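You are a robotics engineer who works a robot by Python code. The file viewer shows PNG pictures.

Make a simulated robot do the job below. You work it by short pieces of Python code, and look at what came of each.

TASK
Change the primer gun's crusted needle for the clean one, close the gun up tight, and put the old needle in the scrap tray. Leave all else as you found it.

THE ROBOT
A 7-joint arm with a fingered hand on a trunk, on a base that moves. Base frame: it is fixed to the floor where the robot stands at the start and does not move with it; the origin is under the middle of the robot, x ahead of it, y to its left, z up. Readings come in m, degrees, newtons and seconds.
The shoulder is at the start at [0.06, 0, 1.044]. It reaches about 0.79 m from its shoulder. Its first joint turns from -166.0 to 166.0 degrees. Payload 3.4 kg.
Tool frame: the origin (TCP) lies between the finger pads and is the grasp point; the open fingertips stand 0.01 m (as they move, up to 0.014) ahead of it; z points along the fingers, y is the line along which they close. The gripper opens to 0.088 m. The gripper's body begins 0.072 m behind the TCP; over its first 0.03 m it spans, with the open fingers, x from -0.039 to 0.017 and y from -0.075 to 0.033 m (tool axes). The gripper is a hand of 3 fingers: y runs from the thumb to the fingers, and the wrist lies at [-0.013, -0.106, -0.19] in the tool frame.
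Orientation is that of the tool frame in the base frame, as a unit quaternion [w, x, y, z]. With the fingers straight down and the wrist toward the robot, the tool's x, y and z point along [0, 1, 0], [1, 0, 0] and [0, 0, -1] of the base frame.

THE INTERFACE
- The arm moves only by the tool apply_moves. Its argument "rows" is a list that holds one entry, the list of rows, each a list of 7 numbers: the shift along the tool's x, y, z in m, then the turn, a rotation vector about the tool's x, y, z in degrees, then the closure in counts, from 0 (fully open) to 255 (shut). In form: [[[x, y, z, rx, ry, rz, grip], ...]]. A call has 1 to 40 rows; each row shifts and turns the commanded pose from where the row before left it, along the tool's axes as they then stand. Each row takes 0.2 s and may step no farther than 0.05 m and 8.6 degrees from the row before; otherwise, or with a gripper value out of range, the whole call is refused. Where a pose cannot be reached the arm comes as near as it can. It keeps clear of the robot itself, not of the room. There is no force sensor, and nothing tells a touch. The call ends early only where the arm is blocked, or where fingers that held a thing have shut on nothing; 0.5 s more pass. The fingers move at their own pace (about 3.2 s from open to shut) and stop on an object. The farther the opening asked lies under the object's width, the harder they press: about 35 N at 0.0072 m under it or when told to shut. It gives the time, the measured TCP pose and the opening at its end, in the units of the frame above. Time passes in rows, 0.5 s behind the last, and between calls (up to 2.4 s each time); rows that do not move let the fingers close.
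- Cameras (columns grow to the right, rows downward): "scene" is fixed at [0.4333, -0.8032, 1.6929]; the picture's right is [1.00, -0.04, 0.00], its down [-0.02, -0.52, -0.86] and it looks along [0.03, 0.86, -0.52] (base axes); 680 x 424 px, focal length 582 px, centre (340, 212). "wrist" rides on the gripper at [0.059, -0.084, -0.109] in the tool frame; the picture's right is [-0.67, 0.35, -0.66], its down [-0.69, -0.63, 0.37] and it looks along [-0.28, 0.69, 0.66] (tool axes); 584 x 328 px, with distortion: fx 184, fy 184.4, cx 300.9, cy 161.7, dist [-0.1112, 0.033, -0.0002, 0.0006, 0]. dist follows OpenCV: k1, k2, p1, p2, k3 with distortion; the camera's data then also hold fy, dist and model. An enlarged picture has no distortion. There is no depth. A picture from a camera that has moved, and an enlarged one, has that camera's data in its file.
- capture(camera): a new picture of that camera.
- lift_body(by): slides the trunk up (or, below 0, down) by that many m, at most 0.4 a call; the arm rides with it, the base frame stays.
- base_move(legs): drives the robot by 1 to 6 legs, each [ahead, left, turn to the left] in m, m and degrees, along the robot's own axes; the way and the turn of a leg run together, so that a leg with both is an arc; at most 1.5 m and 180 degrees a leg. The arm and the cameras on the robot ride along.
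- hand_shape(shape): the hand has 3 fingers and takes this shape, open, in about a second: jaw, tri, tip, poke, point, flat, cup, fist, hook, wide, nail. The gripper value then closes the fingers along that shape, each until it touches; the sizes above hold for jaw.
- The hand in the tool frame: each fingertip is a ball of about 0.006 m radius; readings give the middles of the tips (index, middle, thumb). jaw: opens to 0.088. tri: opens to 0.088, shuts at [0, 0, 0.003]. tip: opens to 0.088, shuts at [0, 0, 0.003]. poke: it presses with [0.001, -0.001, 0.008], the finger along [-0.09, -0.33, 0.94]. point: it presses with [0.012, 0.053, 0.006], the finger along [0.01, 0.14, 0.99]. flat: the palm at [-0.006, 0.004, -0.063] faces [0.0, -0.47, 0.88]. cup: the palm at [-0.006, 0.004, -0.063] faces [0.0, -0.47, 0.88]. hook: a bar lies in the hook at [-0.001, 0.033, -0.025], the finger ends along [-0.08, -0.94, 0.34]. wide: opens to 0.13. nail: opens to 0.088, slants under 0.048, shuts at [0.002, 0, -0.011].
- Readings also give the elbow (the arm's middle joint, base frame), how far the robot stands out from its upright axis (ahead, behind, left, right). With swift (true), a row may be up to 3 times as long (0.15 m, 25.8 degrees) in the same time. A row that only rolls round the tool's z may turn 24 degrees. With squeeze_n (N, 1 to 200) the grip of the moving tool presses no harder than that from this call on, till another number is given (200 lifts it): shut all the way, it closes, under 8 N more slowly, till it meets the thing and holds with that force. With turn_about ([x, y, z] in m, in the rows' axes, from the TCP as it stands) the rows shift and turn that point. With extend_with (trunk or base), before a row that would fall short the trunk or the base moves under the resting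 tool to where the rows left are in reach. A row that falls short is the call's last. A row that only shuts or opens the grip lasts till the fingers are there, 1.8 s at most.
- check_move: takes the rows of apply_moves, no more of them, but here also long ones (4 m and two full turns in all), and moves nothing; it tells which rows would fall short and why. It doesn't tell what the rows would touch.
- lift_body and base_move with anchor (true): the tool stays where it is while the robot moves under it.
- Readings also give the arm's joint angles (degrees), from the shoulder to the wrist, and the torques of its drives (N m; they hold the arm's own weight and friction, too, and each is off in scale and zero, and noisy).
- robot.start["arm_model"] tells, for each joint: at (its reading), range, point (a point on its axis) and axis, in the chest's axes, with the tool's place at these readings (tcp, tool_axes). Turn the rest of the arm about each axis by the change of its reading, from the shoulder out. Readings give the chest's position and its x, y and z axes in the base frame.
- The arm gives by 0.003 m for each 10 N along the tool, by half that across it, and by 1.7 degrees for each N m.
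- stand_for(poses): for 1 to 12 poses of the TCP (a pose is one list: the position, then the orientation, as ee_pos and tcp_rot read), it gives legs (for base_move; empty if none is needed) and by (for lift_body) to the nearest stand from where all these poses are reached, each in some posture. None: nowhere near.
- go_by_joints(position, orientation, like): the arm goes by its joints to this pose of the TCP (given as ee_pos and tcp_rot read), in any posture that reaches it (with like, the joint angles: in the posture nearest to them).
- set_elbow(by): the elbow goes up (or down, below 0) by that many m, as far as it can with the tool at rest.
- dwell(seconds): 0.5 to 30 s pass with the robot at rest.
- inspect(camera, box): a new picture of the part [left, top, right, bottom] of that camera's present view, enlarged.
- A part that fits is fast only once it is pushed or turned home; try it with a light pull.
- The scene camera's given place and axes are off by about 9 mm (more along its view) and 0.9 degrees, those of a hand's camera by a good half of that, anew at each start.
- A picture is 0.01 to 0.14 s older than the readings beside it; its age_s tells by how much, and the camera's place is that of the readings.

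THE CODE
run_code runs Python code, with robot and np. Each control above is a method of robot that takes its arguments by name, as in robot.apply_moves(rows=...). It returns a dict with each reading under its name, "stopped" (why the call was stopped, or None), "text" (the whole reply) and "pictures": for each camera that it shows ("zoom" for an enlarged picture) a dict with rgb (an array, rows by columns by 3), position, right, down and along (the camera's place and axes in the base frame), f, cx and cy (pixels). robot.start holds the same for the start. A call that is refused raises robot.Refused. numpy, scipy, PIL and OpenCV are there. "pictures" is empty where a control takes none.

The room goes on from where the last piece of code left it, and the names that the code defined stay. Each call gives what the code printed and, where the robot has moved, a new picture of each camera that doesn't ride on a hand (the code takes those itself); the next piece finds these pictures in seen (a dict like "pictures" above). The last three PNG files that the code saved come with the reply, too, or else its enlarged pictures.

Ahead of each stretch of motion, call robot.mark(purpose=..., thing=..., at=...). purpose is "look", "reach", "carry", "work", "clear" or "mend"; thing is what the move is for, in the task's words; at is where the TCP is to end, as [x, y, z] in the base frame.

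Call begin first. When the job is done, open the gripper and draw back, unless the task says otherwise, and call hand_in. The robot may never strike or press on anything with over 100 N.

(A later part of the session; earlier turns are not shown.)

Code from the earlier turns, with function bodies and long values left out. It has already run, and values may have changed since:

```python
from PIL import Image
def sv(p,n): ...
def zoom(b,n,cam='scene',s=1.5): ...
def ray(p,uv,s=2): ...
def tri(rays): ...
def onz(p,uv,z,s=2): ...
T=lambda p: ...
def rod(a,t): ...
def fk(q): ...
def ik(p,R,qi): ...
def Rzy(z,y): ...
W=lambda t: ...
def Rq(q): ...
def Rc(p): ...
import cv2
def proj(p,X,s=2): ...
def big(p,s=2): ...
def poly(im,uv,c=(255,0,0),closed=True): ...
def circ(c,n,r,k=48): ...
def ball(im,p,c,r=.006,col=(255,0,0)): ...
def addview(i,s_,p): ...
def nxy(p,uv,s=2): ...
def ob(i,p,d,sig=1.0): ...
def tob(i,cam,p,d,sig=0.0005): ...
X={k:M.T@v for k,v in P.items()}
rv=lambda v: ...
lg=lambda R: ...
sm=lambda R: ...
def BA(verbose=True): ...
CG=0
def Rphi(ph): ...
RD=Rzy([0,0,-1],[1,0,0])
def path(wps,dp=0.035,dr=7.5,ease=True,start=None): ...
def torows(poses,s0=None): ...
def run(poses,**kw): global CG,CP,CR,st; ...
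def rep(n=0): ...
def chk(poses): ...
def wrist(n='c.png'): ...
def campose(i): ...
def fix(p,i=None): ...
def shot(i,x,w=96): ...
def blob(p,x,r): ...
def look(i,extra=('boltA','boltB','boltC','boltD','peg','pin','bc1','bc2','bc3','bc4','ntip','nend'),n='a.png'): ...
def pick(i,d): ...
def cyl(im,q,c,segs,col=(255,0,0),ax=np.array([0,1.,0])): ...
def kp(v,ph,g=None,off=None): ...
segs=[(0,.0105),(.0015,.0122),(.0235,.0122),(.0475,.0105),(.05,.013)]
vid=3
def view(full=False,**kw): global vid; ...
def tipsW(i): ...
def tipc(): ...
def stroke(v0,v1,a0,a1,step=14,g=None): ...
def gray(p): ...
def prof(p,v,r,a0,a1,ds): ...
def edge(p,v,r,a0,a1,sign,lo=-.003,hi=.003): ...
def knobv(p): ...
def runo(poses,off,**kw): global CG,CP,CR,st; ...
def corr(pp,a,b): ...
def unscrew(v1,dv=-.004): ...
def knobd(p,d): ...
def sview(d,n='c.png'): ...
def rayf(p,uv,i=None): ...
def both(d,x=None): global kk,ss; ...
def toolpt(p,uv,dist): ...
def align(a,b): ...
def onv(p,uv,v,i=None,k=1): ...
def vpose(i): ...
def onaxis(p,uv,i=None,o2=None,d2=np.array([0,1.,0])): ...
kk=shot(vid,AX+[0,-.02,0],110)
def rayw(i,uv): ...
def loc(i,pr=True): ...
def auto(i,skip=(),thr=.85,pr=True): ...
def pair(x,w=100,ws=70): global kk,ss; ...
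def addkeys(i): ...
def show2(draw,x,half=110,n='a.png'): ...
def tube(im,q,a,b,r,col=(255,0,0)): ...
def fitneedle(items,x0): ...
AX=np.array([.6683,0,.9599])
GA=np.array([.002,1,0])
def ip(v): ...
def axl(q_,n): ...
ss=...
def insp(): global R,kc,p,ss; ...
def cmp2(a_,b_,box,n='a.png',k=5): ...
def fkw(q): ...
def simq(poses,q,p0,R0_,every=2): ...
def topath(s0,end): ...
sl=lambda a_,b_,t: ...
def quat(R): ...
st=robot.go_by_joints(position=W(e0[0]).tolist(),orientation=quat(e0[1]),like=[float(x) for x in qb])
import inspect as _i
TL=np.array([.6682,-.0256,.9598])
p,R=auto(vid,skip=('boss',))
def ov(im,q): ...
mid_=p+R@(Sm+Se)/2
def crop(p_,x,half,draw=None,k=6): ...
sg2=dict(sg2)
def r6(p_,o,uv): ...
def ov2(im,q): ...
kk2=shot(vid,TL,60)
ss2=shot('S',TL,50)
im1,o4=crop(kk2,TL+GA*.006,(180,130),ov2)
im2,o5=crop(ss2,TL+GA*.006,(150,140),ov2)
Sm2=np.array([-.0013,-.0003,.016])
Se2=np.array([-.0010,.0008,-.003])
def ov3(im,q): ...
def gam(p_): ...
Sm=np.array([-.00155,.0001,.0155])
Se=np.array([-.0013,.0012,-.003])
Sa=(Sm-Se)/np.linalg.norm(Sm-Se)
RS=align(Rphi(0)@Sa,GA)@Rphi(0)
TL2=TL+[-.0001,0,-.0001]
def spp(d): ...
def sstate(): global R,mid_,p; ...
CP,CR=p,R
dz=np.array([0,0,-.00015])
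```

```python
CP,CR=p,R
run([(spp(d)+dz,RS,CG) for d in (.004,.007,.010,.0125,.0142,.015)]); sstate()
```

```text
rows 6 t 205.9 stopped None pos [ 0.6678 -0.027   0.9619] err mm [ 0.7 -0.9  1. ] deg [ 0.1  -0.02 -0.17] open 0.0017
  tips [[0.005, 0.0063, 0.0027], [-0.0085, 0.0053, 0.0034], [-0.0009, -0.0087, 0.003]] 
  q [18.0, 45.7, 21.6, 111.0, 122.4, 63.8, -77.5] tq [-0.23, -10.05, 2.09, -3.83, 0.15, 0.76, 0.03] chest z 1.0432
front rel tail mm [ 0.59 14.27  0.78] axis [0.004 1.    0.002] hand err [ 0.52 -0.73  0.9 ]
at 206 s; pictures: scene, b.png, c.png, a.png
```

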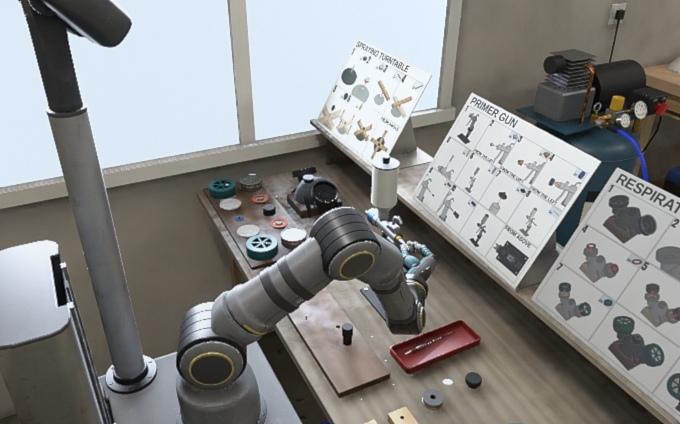

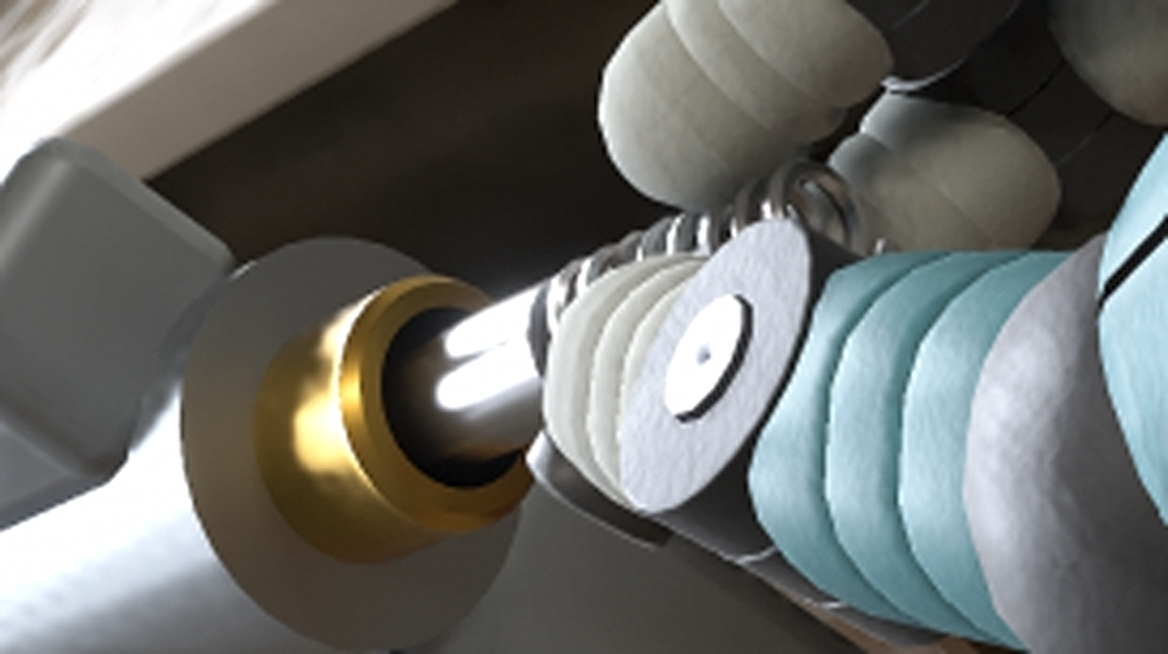

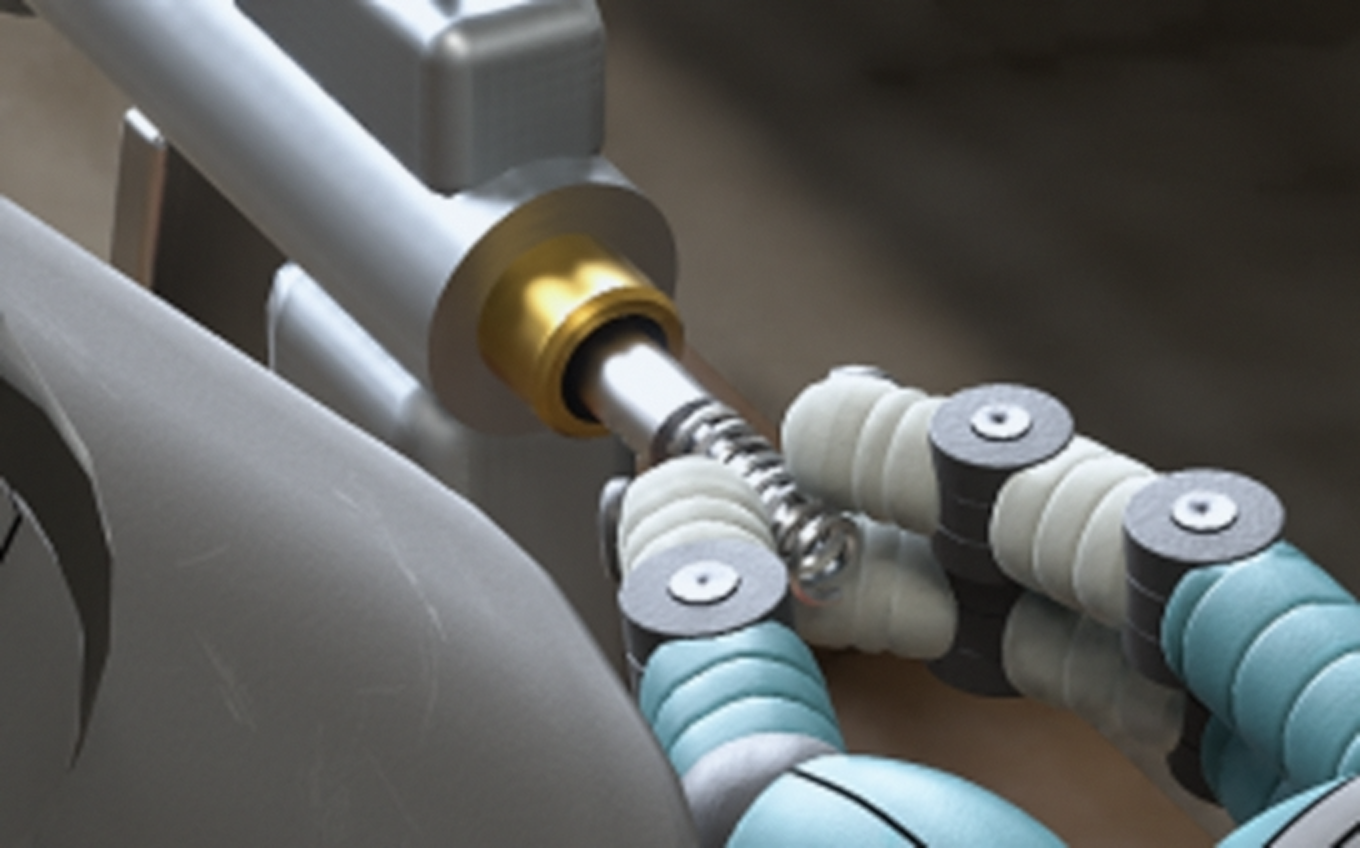

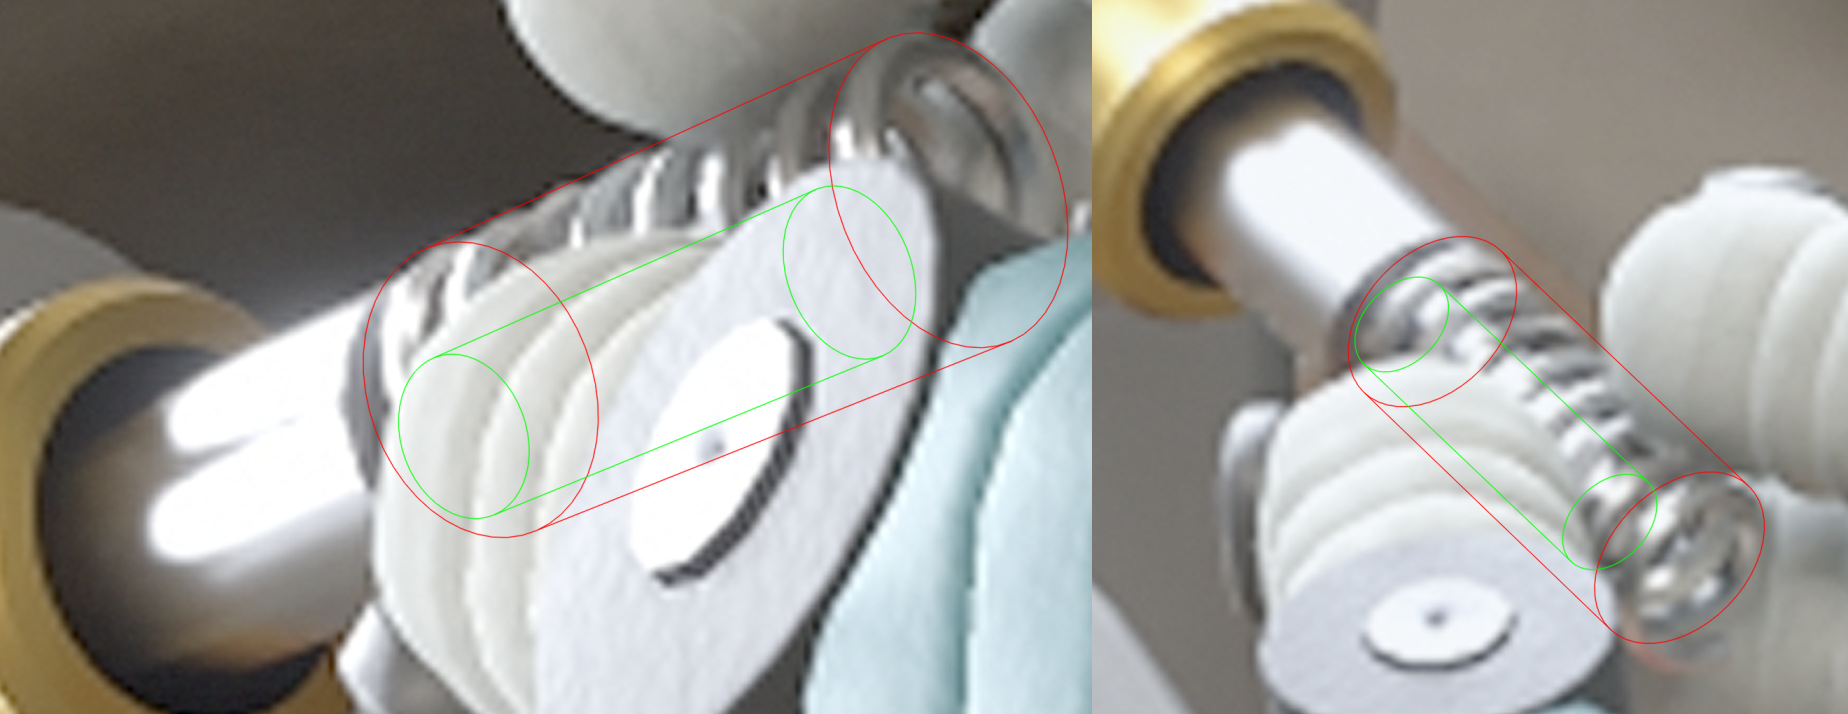

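```python
def warpto(p_,x,half=.022,n=800,ref=None):
    q=fix(p_); c=q['position']; al=(x-c)/np.linalg.norm(x-c); rt=GA-al*(al@GA); rt/=-np.linalg.norm(rt); dn=np.cross(al,rt)
    yy,xx=np.mgrid[0:n//2,0:n]; P=x+((xx-n/2)*2*half/n)[...,None]*rt+((yy-n/4)*2*half/n)[...,None]*dn
    uv=proj(q,P,1).astype(np.float32); return cv2.remap(p_['rgb'],uv[...,0],uv[...,1],cv2.INTER_CUBIC)
x_=AX+GA*-.015
Image.fromarray(np.vstack([warpto(sg2,x_,n=1100),warpto(ss,x_,n=1100),warpto(ss2,x_,n=1100)])).save('a.png')
```

```text
at 206 s; pictures: a.png
```

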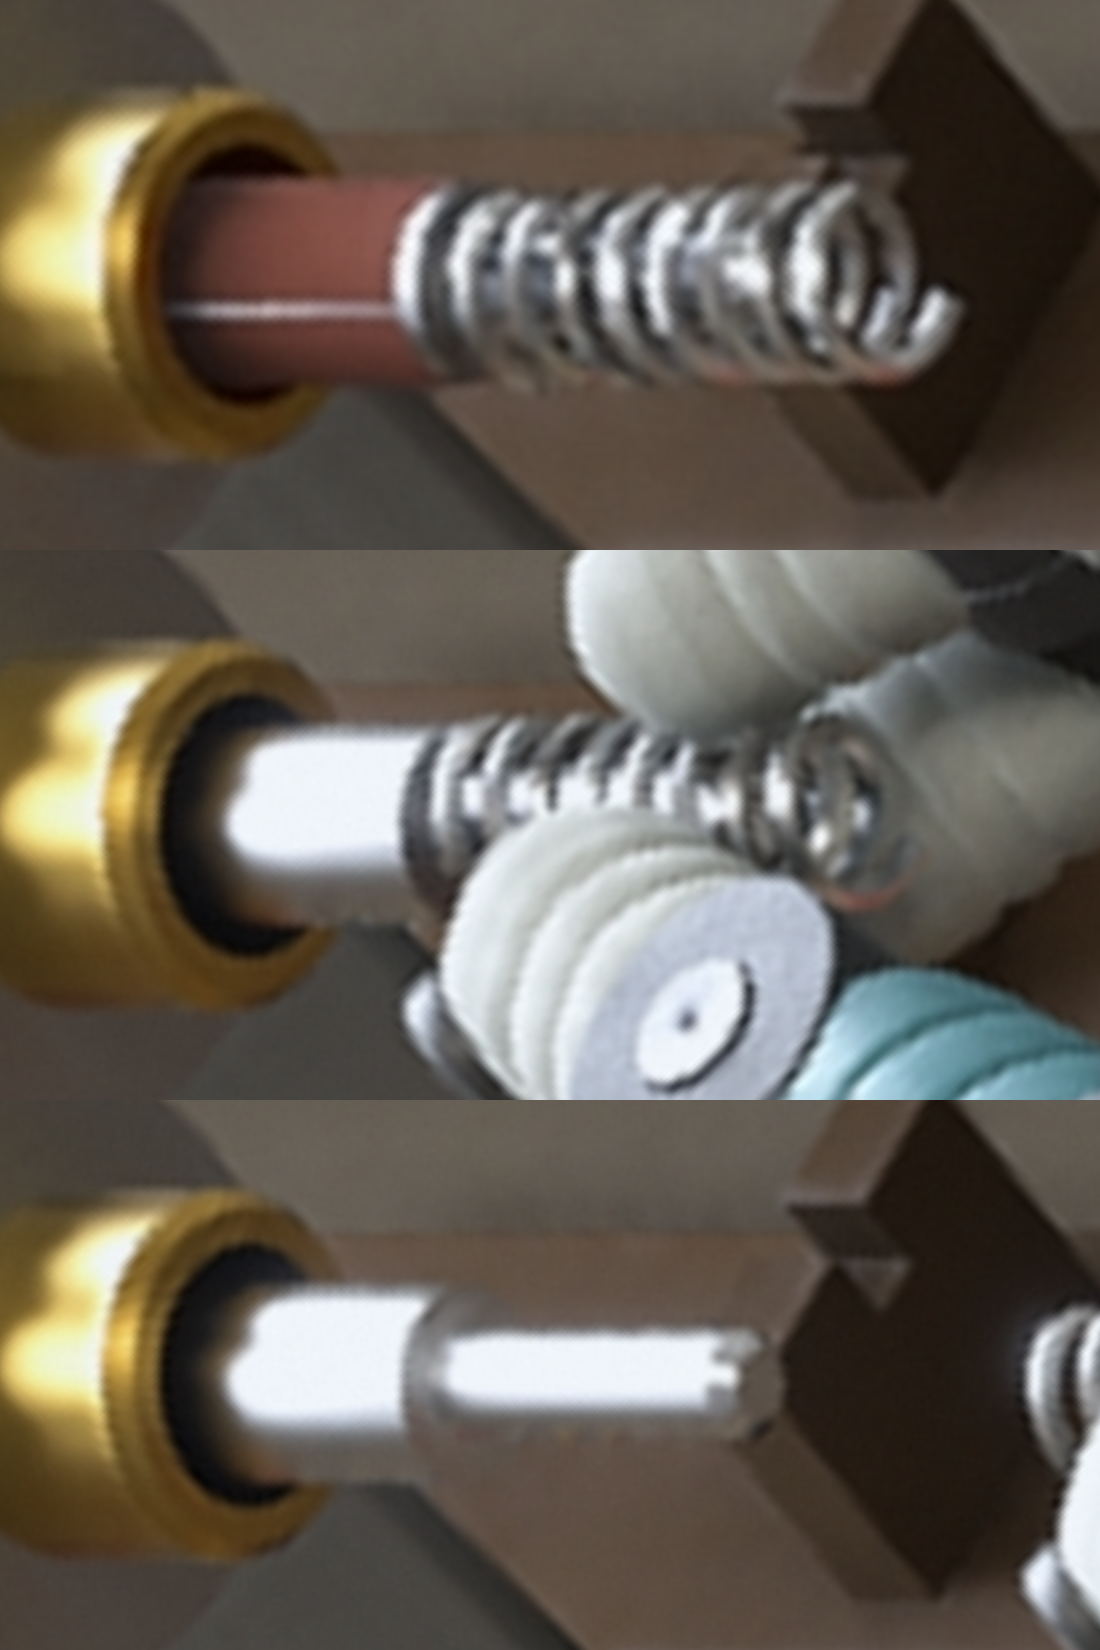

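```python
robot.mark(purpose='clear',thing='needle spring',at=W(CP-GA*.03).tolist())
CP,CR=p,R
run([(CP,CR,215),(CP-GA*.002,CR,200),(CP-GA*.008,CR,185),(CP-GA*.018,CR,170),(CP-GA*.03,CR,155)])
ss=shot('S',x_,50); Image.fromarray(np.vstack([warpto(sg2,x_,n=1100),warpto(ss,x_,n=1100)])).save('a.png')
qc=np.array(st['joint angles'])
def RDy(psi): return rv(np.array([0,0,np.radians(psi)]))@RD
for psi in (-40,0,40,70):
    ps_=path([([.60,-.068,.935],sl(CR,RDy(psi),.45),145),([.515,-.063,.875],sl(CR,RDy(psi),.93),None),([.5028,-.063,.845],RDy(psi),None)]); print(psi,len(ps_)); simq(ps_,qc,CP,CR,3)
```

```text
rows 5 t 208.3 stopped None pos [ 0.6673 -0.0554  0.9619] err mm [-0.2  1.4  0.1] deg [ 0.01  0.06 -0.03] open 0.0294
  tips [[0.0046, 0.0231, 0.0036], [-0.0091, 0.0218, 0.0039], [0.0001, -0.0231, 0.0033]] 
  q [20.6, 45.3, 19.7, 111.1, 118.4, 65.8, -74.8] tq [0.64, -10.22, 1.3, -3.64, 0.13, 0.78, 0.05] chest z 1.0432
-40 14
0 [ 21.  41.  19. 114. 119.  63. -75.]
3 [ 17.  21.  18. 129. 127.  41. -79.]
6 [  6.   7.  18. 136. 147.  14. -92.]
9 [ -69.    6.  -41.  135.  298.   17. -233.]
12 [ -72.   19.  -33.  128.  314.   37. -240.]
13 [ -72.   23.  -31.  127.  316.   38. -239.]
0 13
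0 [ 21.  42.  19. 113. 118.  63. -76.]
3 [ 17.  25.  16. 125. 114.  47. -80.]
6 [ 11.  10.  17. 134. 114.  25. -86.]
9 [ -37.    3.  -16.  140.  194.    3. -166.]
12 [ -93.   22.  -60.  140.  254.    4. -215.]
40 14
0 [ 21.  43.  19. 112. 116.  65. -76.]
3 [ 18.  33.  14. 116. 103.  58. -81.]
6 [ 14.  22.  12. 123.  93.  47. -89.]
9 [  8.  12.  13. 132.  88.  32. -96.]
12 [   1.   10.   17.  140.  105.   13. -124.]
13 [  -3.   12.   15.  140.  121.   12. -140.]
70 15
0 [ 21.  44.  19. 111. 115.  66. -75.]
3 [ 19.  39.  13. 110.  98.  65. -82.]
6 [ 15.  32.  10. 112.  84.  62. -91.]
9 [  10.   23.    9.  118.   73.   53. -100.]
12 [   4.   16.   11.  127.   66.   38. -112.]
14 [   2.   18.   13.  131.   69.   30. -121.]
at 208 s; pictures: scene, a.png
```

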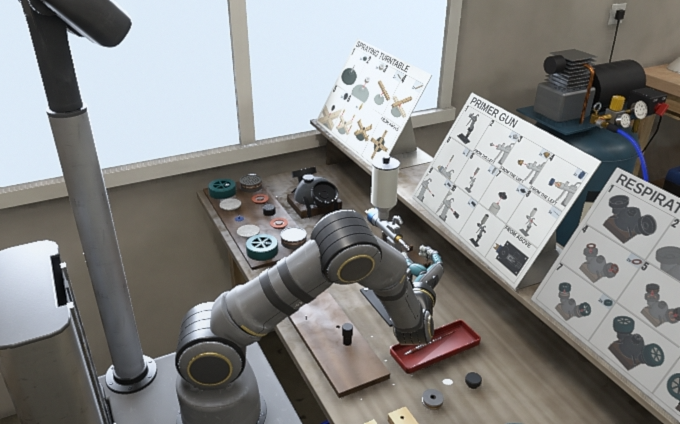

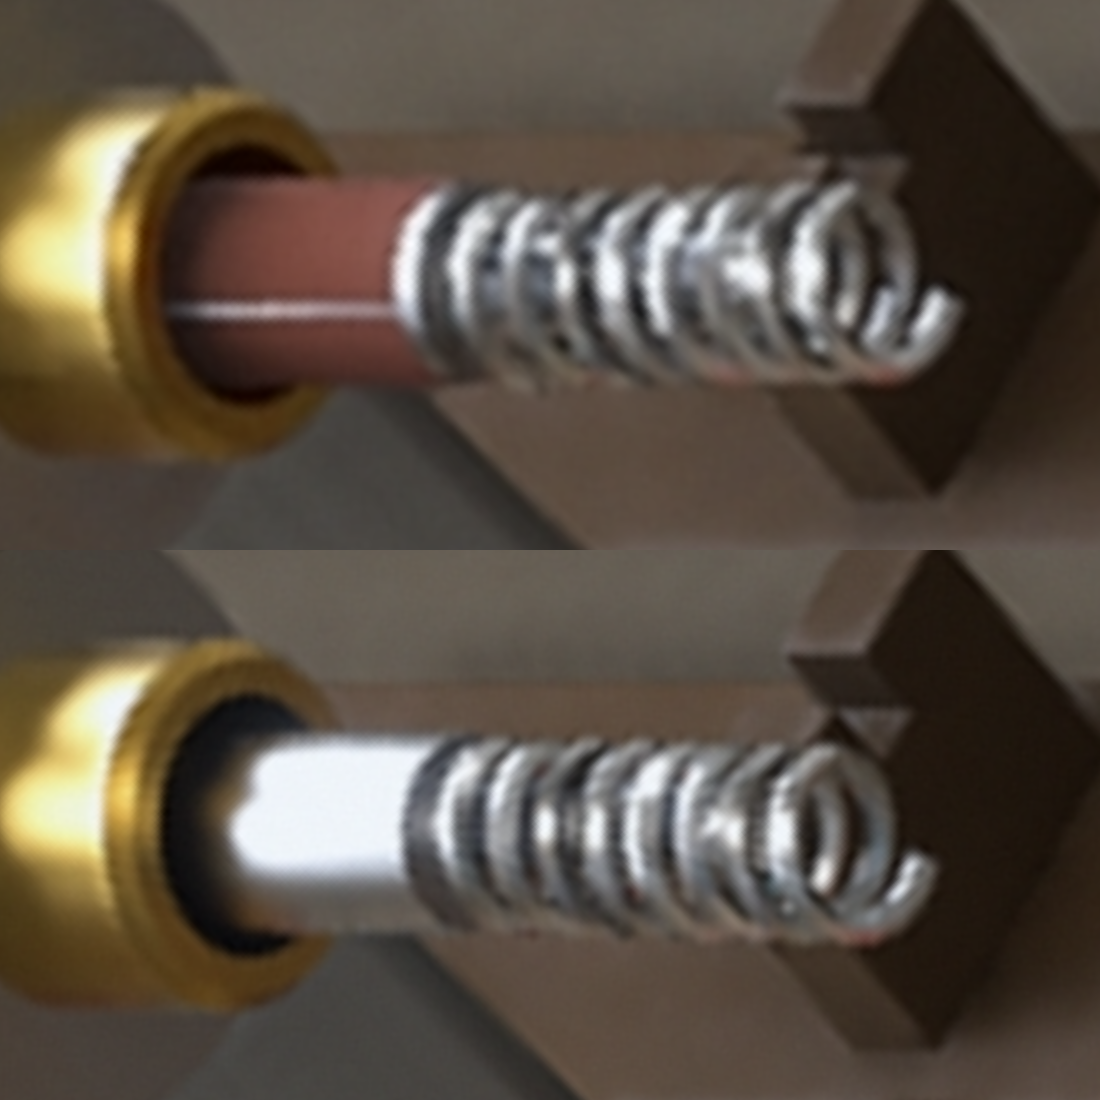

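```python
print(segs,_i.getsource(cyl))
sk0=shot('S',X['peg']+[0,0,.008],60)
RK=RDy(70); GO=np.array([-.0015,.0006,0]); KT=np.array([.5028,-.063,.824])
pk=KT+[0,0,.022]-RK@GO
ps_=path([([.60,-.068,.935],sl(CR,RK,.45),145),([.515,-.063,.875],sl(CR,RK,.93),140),(pk,RK,None)])
robot.mark(purpose='reach',thing='rear knob of the primer gun',at=W(KT-[0,0,.010]).tolist())
run(ps_); view(); p,R=auto(vid,skip=('boss',)); kk=shot(vid,KT-[0,0,.02],110); ss=sk0
def ovk(im,q): tube(im,q,KT,KT-[0,0,.024],.0122); tube(im,q,KT-[0,0,.024],KT-[0,0,.048],.0105)
for p_,n_ in((kk,'b.png'),(ss,'c.png')):
    im=big(p_,6); ovk(im,fix(p_)); Image.fromarray(cv2.resize(im,None,fx=1/3,fy=1/3,interpolation=cv2.INTER_AREA)).save(n_)
```

```text
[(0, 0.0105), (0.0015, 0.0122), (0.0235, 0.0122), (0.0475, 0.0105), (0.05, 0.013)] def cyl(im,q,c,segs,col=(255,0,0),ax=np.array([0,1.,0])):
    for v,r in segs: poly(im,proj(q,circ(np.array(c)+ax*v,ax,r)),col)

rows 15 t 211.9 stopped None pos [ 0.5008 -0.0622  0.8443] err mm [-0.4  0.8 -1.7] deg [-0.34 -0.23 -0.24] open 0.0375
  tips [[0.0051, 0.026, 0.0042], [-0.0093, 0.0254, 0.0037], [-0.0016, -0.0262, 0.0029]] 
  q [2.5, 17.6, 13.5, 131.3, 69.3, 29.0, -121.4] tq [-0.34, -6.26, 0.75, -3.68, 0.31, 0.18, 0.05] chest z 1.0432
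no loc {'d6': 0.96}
at 212 s; pictures: scene, w.png, b.png, c.png
```

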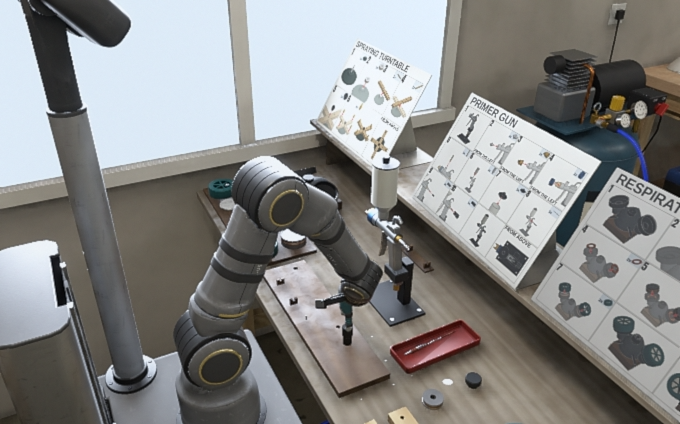

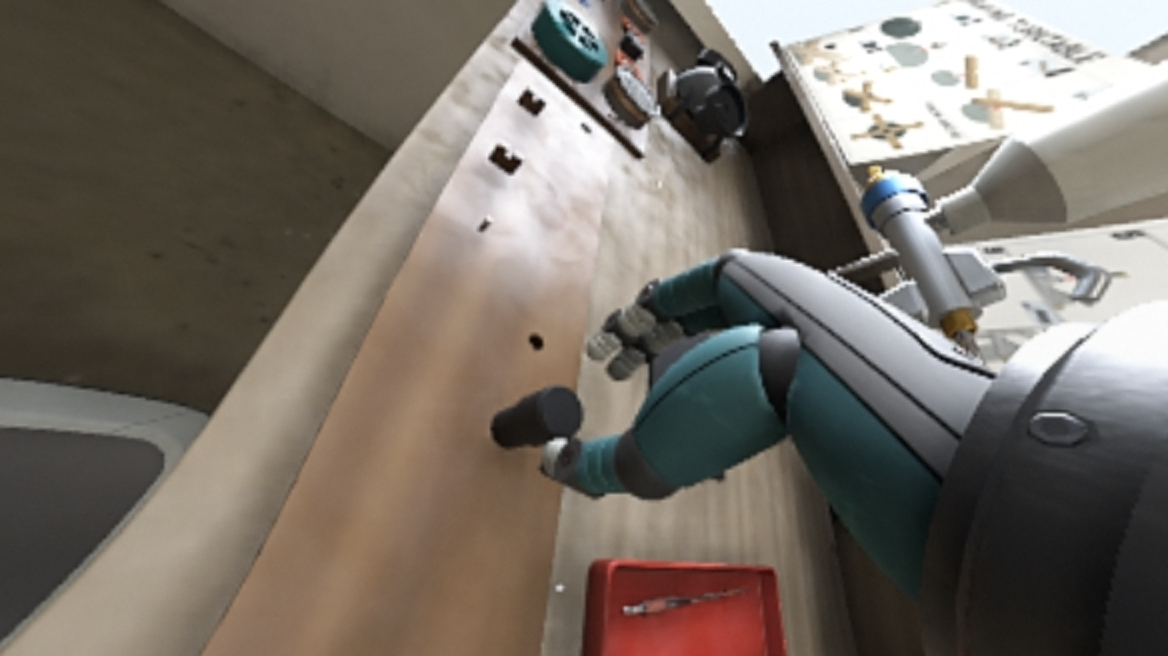

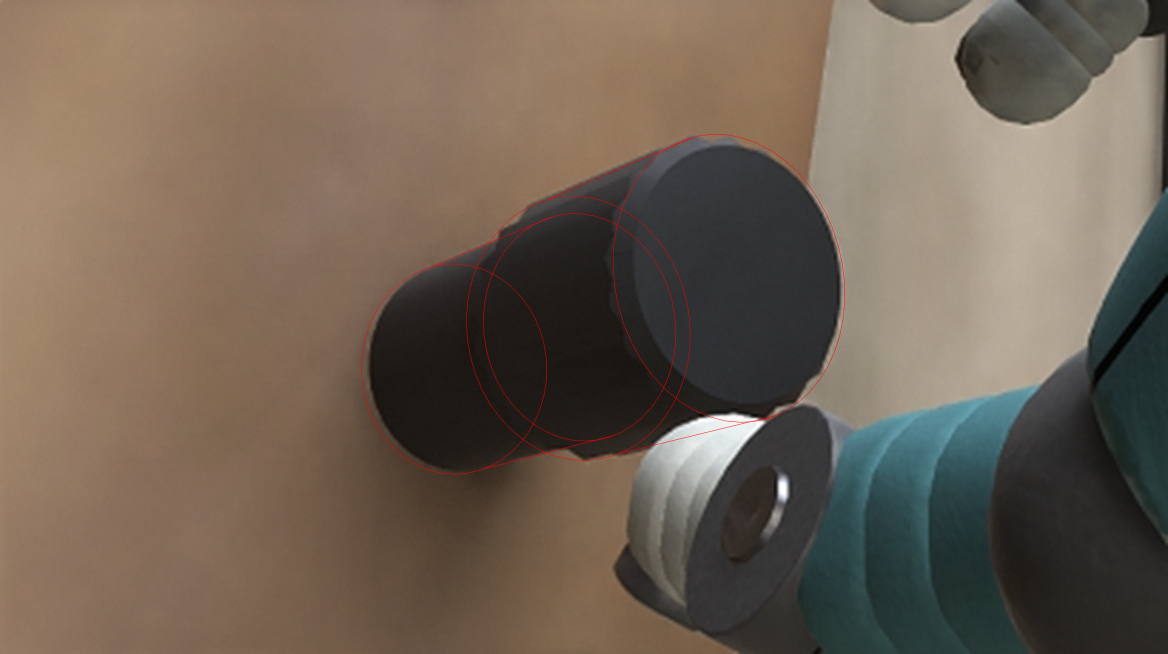

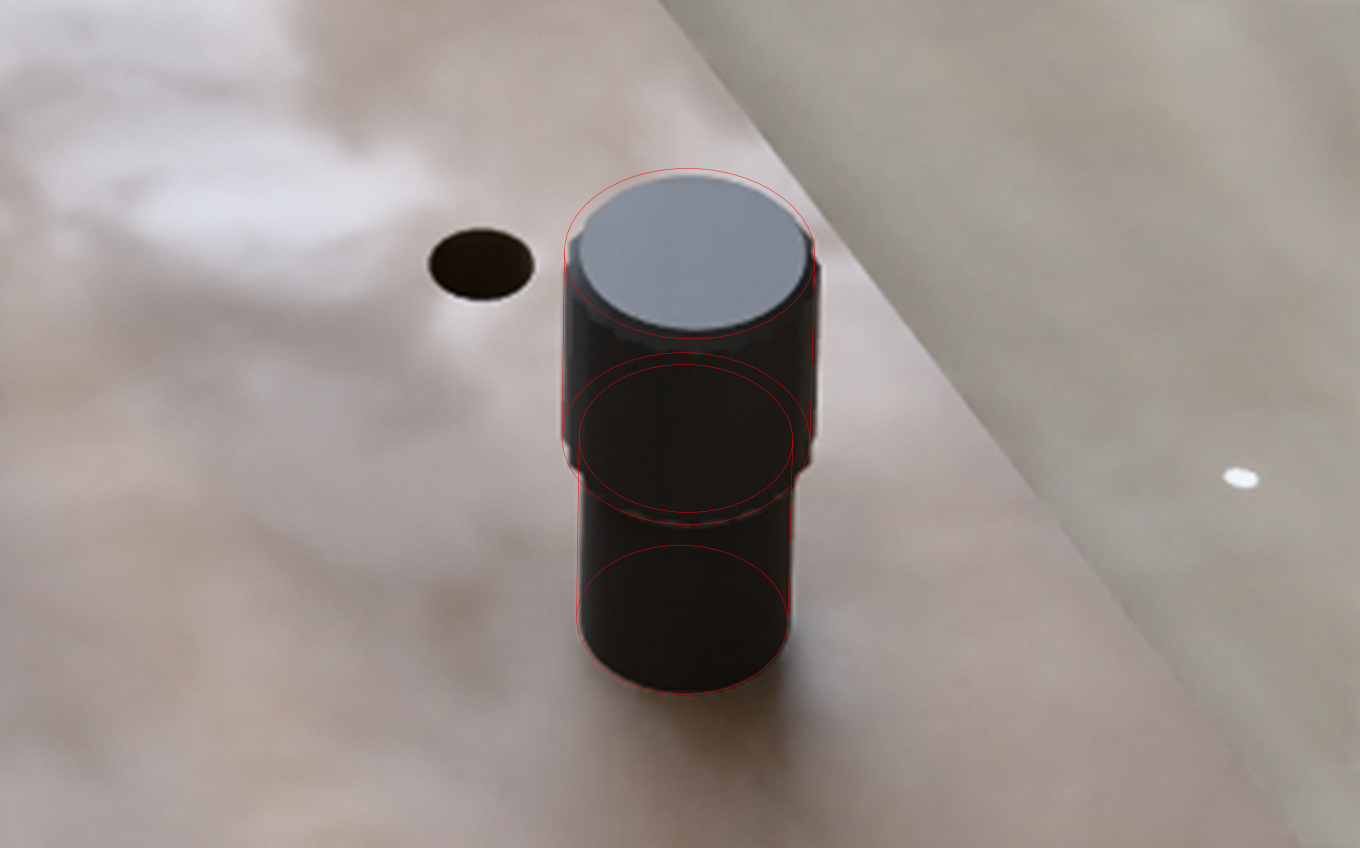

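```python
KT=np.array([.5030,-.0631,.824]); GO=np.array([-.0015,.0008,0])
CP,CR=p,R
pk=KT+[0,0,-.010]-RK@GO
run(path([(pk,RK,150)],dp=.01)); view(); p,R=vpose(vid); kk=shot(vid,KT-[0,0,.02],110); ss=shot('S',X['peg']+[0,0,.025],70)
def sv():
    for p_,n_ in((kk,'b.png'),(ss,'c.png')):
        im=big(p_,6); ovk(im,fix(p_)); Image.fromarray(cv2.resize(im,None,fx=1/3,fy=1/3,interpolation=cv2.INTER_AREA)).save(n_)
sv(); print(R.T@(KT-p))
```

```text
rows 4 t 213.1 stopped None pos [ 0.5016 -0.0626  0.8156] err mm [0.3 0.8 1.6] deg [-0.17  0.19  0.33] open 0.0351
  tips [[0.0044, 0.0244, 0.0043], [-0.0091, 0.0242, 0.0035], [-0.0002, -0.0252, 0.0028]] 
  q [4.4, 24.2, 15.0, 130.4, 75.6, 26.6, -131.0] tq [0.42, -7.07, 0.95, -3.33, 0.32, 0.25, 0.03] chest z 1.0432
[-0.0022  0.0001 -0.0087]
at 213 s; pictures: scene, w.png, b.png, c.png
```

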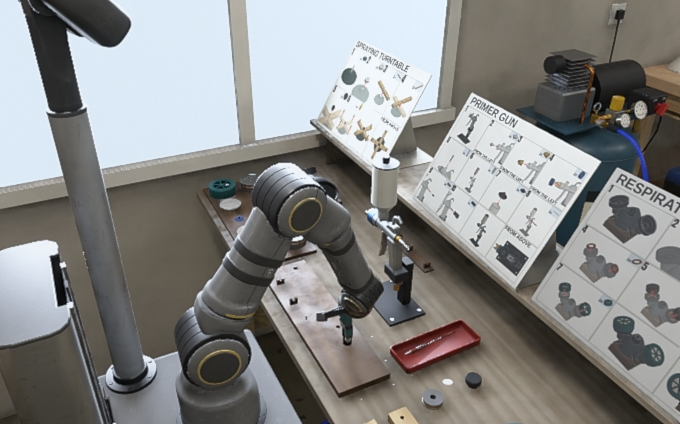

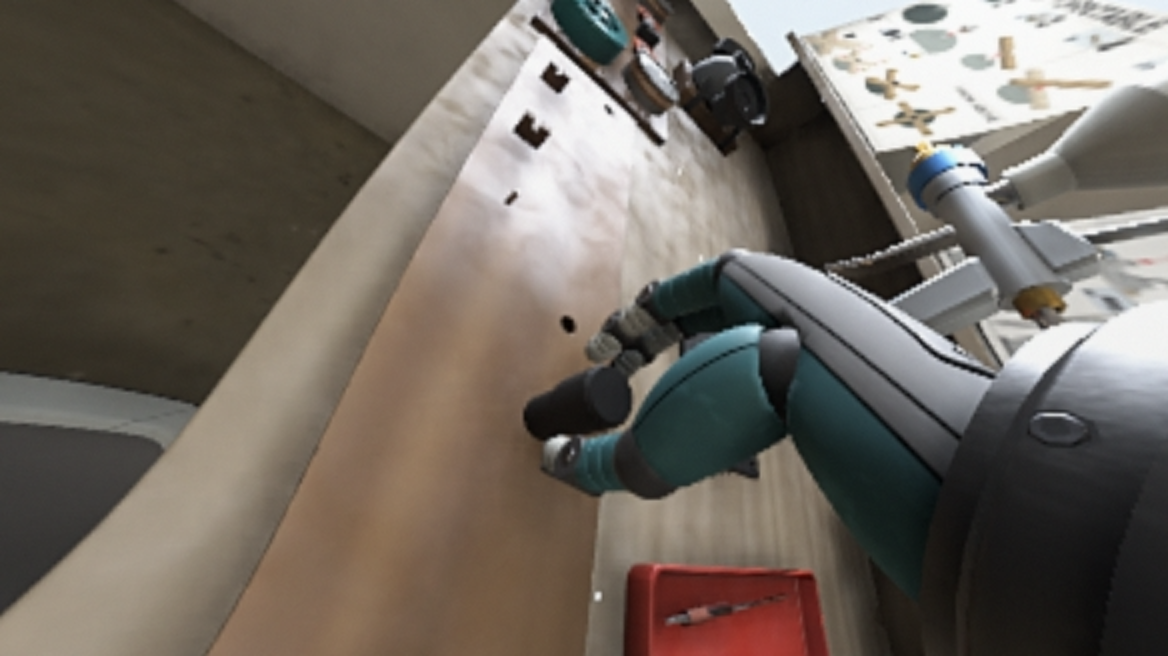

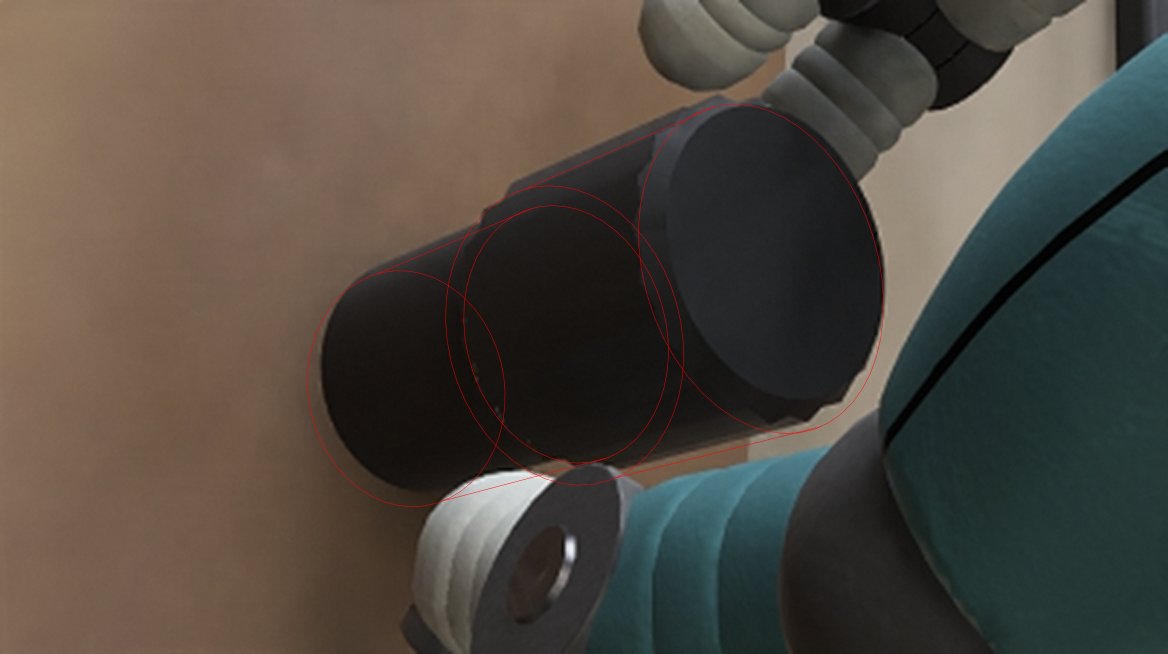

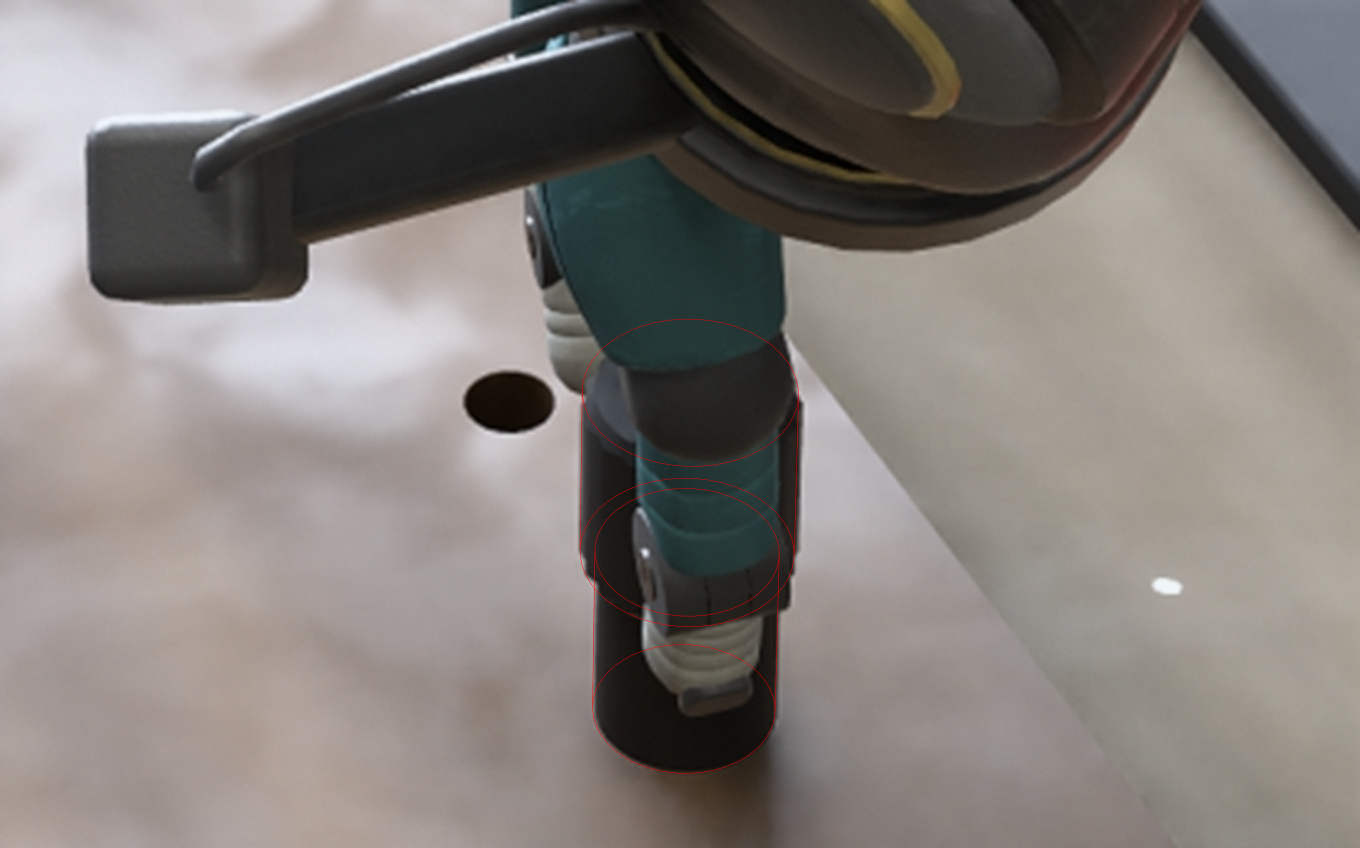

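```python
run([(CP,CR,255),(CP,CR,255)],squeeze_n=10); view(); p,R=vpose(vid); kk=shot(vid,KT-[0,0,.02],110); ss=shot('S',X['peg']+[0,0,.025],70); sv()
```

```text
rows 2 t 214.5 stopped None pos [ 0.5002 -0.0642  0.8127] err mm [-1.2 -0.9 -1.3] deg [-0.17  0.19  0.33] open 0.0175
  tips [[0.0052, 0.0142, 0.004], [-0.0086, 0.0146, 0.0036], [0.0, -0.0161, 0.0022]] 
  q [4.5, 24.4, 15.0, 130.4, 75.8, 26.7, -131.3] tq [0.43, -7.7, 0.45, -3.23, 0.07, 0.19, 0.03] chest z 1.0432
at 215 s; pictures: scene, w.png, b.png, c.png
```

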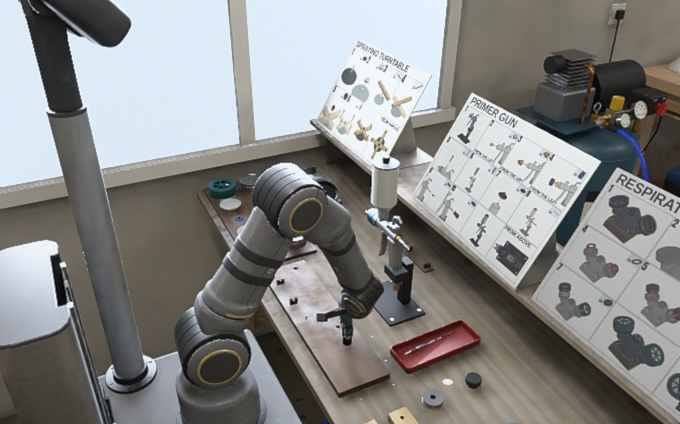

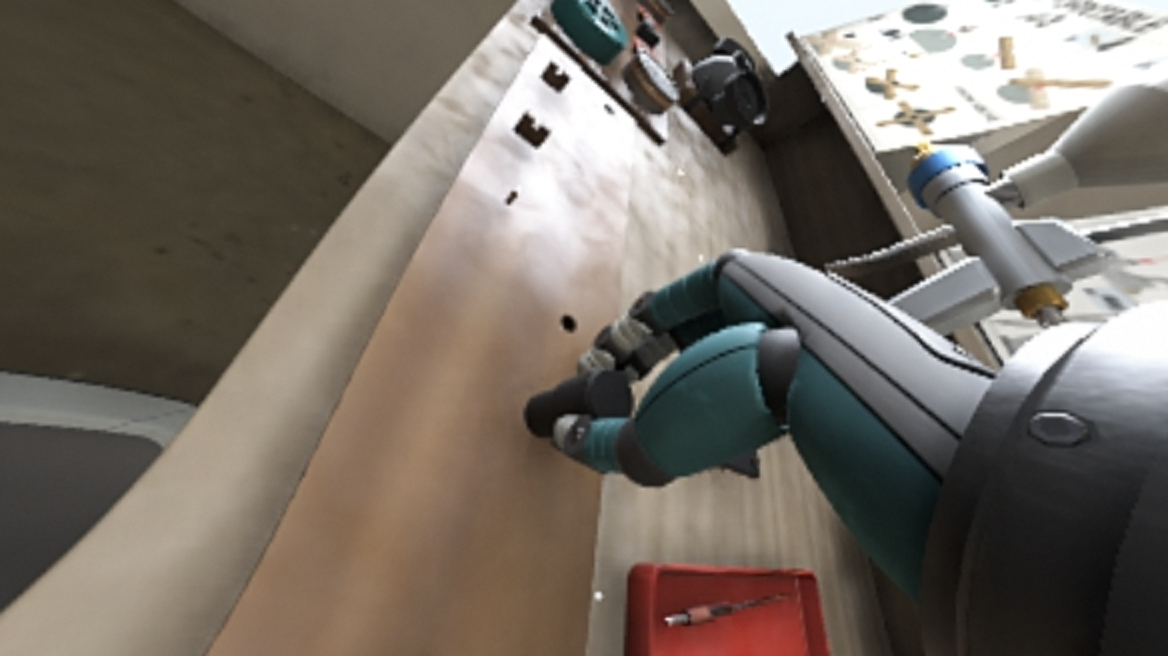

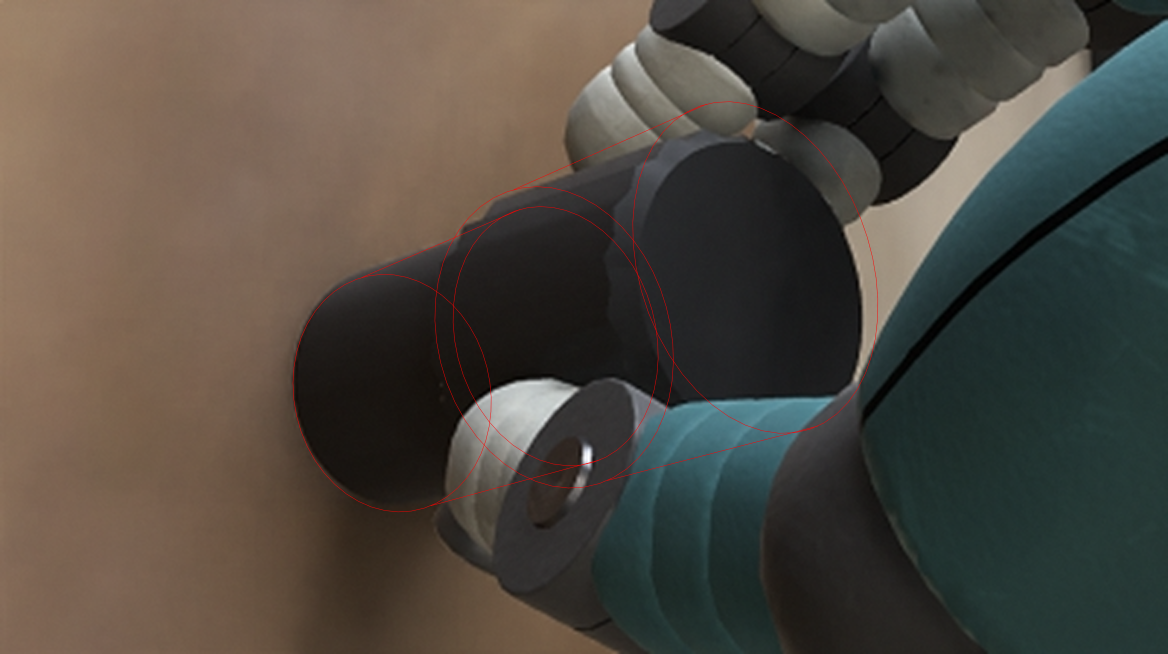

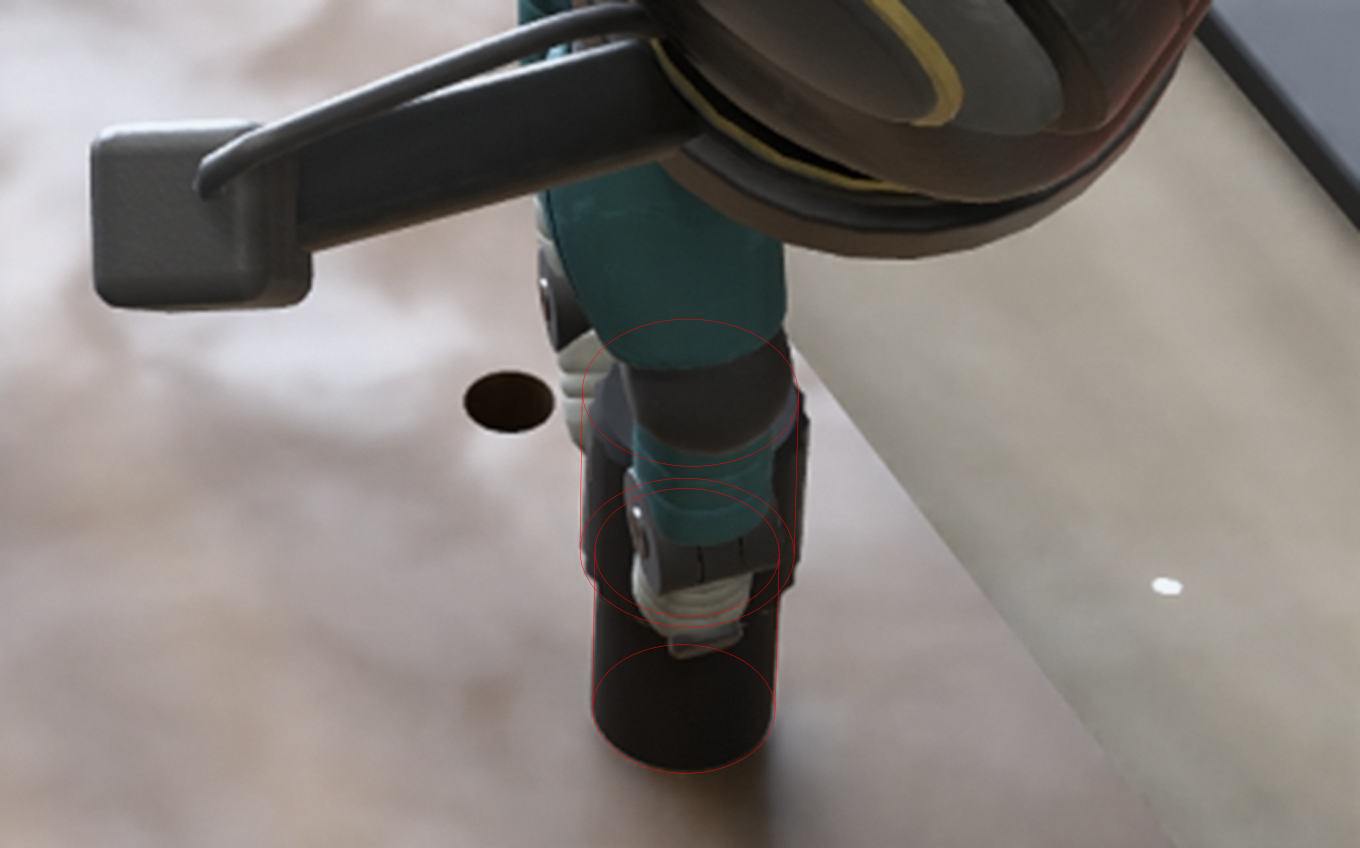

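```python
robot.mark(purpose='carry',thing='rear knob of the primer gun',at=W(AX+GA*-.031).tolist())
run([(CP+[0,0,h],CR,255) for h in (.003,.009,.017,.027,.036)])
view(); p,R=vpose(vid); KT2=p+R@[-.0015,0,-.010]; kk=shot(vid,KT2-[0,0,.02],90); ss=shot('S',KT2-[0,0,.03],60)
Image.fromarray(big(gam(kk))).save('b.png'); Image.fromarray(big(ss)).save('c.png'); kL,sL,vL=kk,ss,vid
```

```text
rows 5 t 216.1 stopped None pos [ 0.5008 -0.0635  0.8516] err mm [-0.5 -0.1  1.6] deg [-0.17  0.19  0.33] open 0.017
  tips [[0.0052, 0.0142, 0.004], [-0.0086, 0.0146, 0.0036], [0.0, -0.0161, 0.0022]] 
  q [2.6, 16.7, 13.3, 131.0, 67.0, 30.3, -119.1] tq [-0.19, -7.18, 0.25, -4.53, 0.21, 0.33, 0.08] chest z 1.0432
at 216 s; pictures: scene, w.png, b.png, c.png
```

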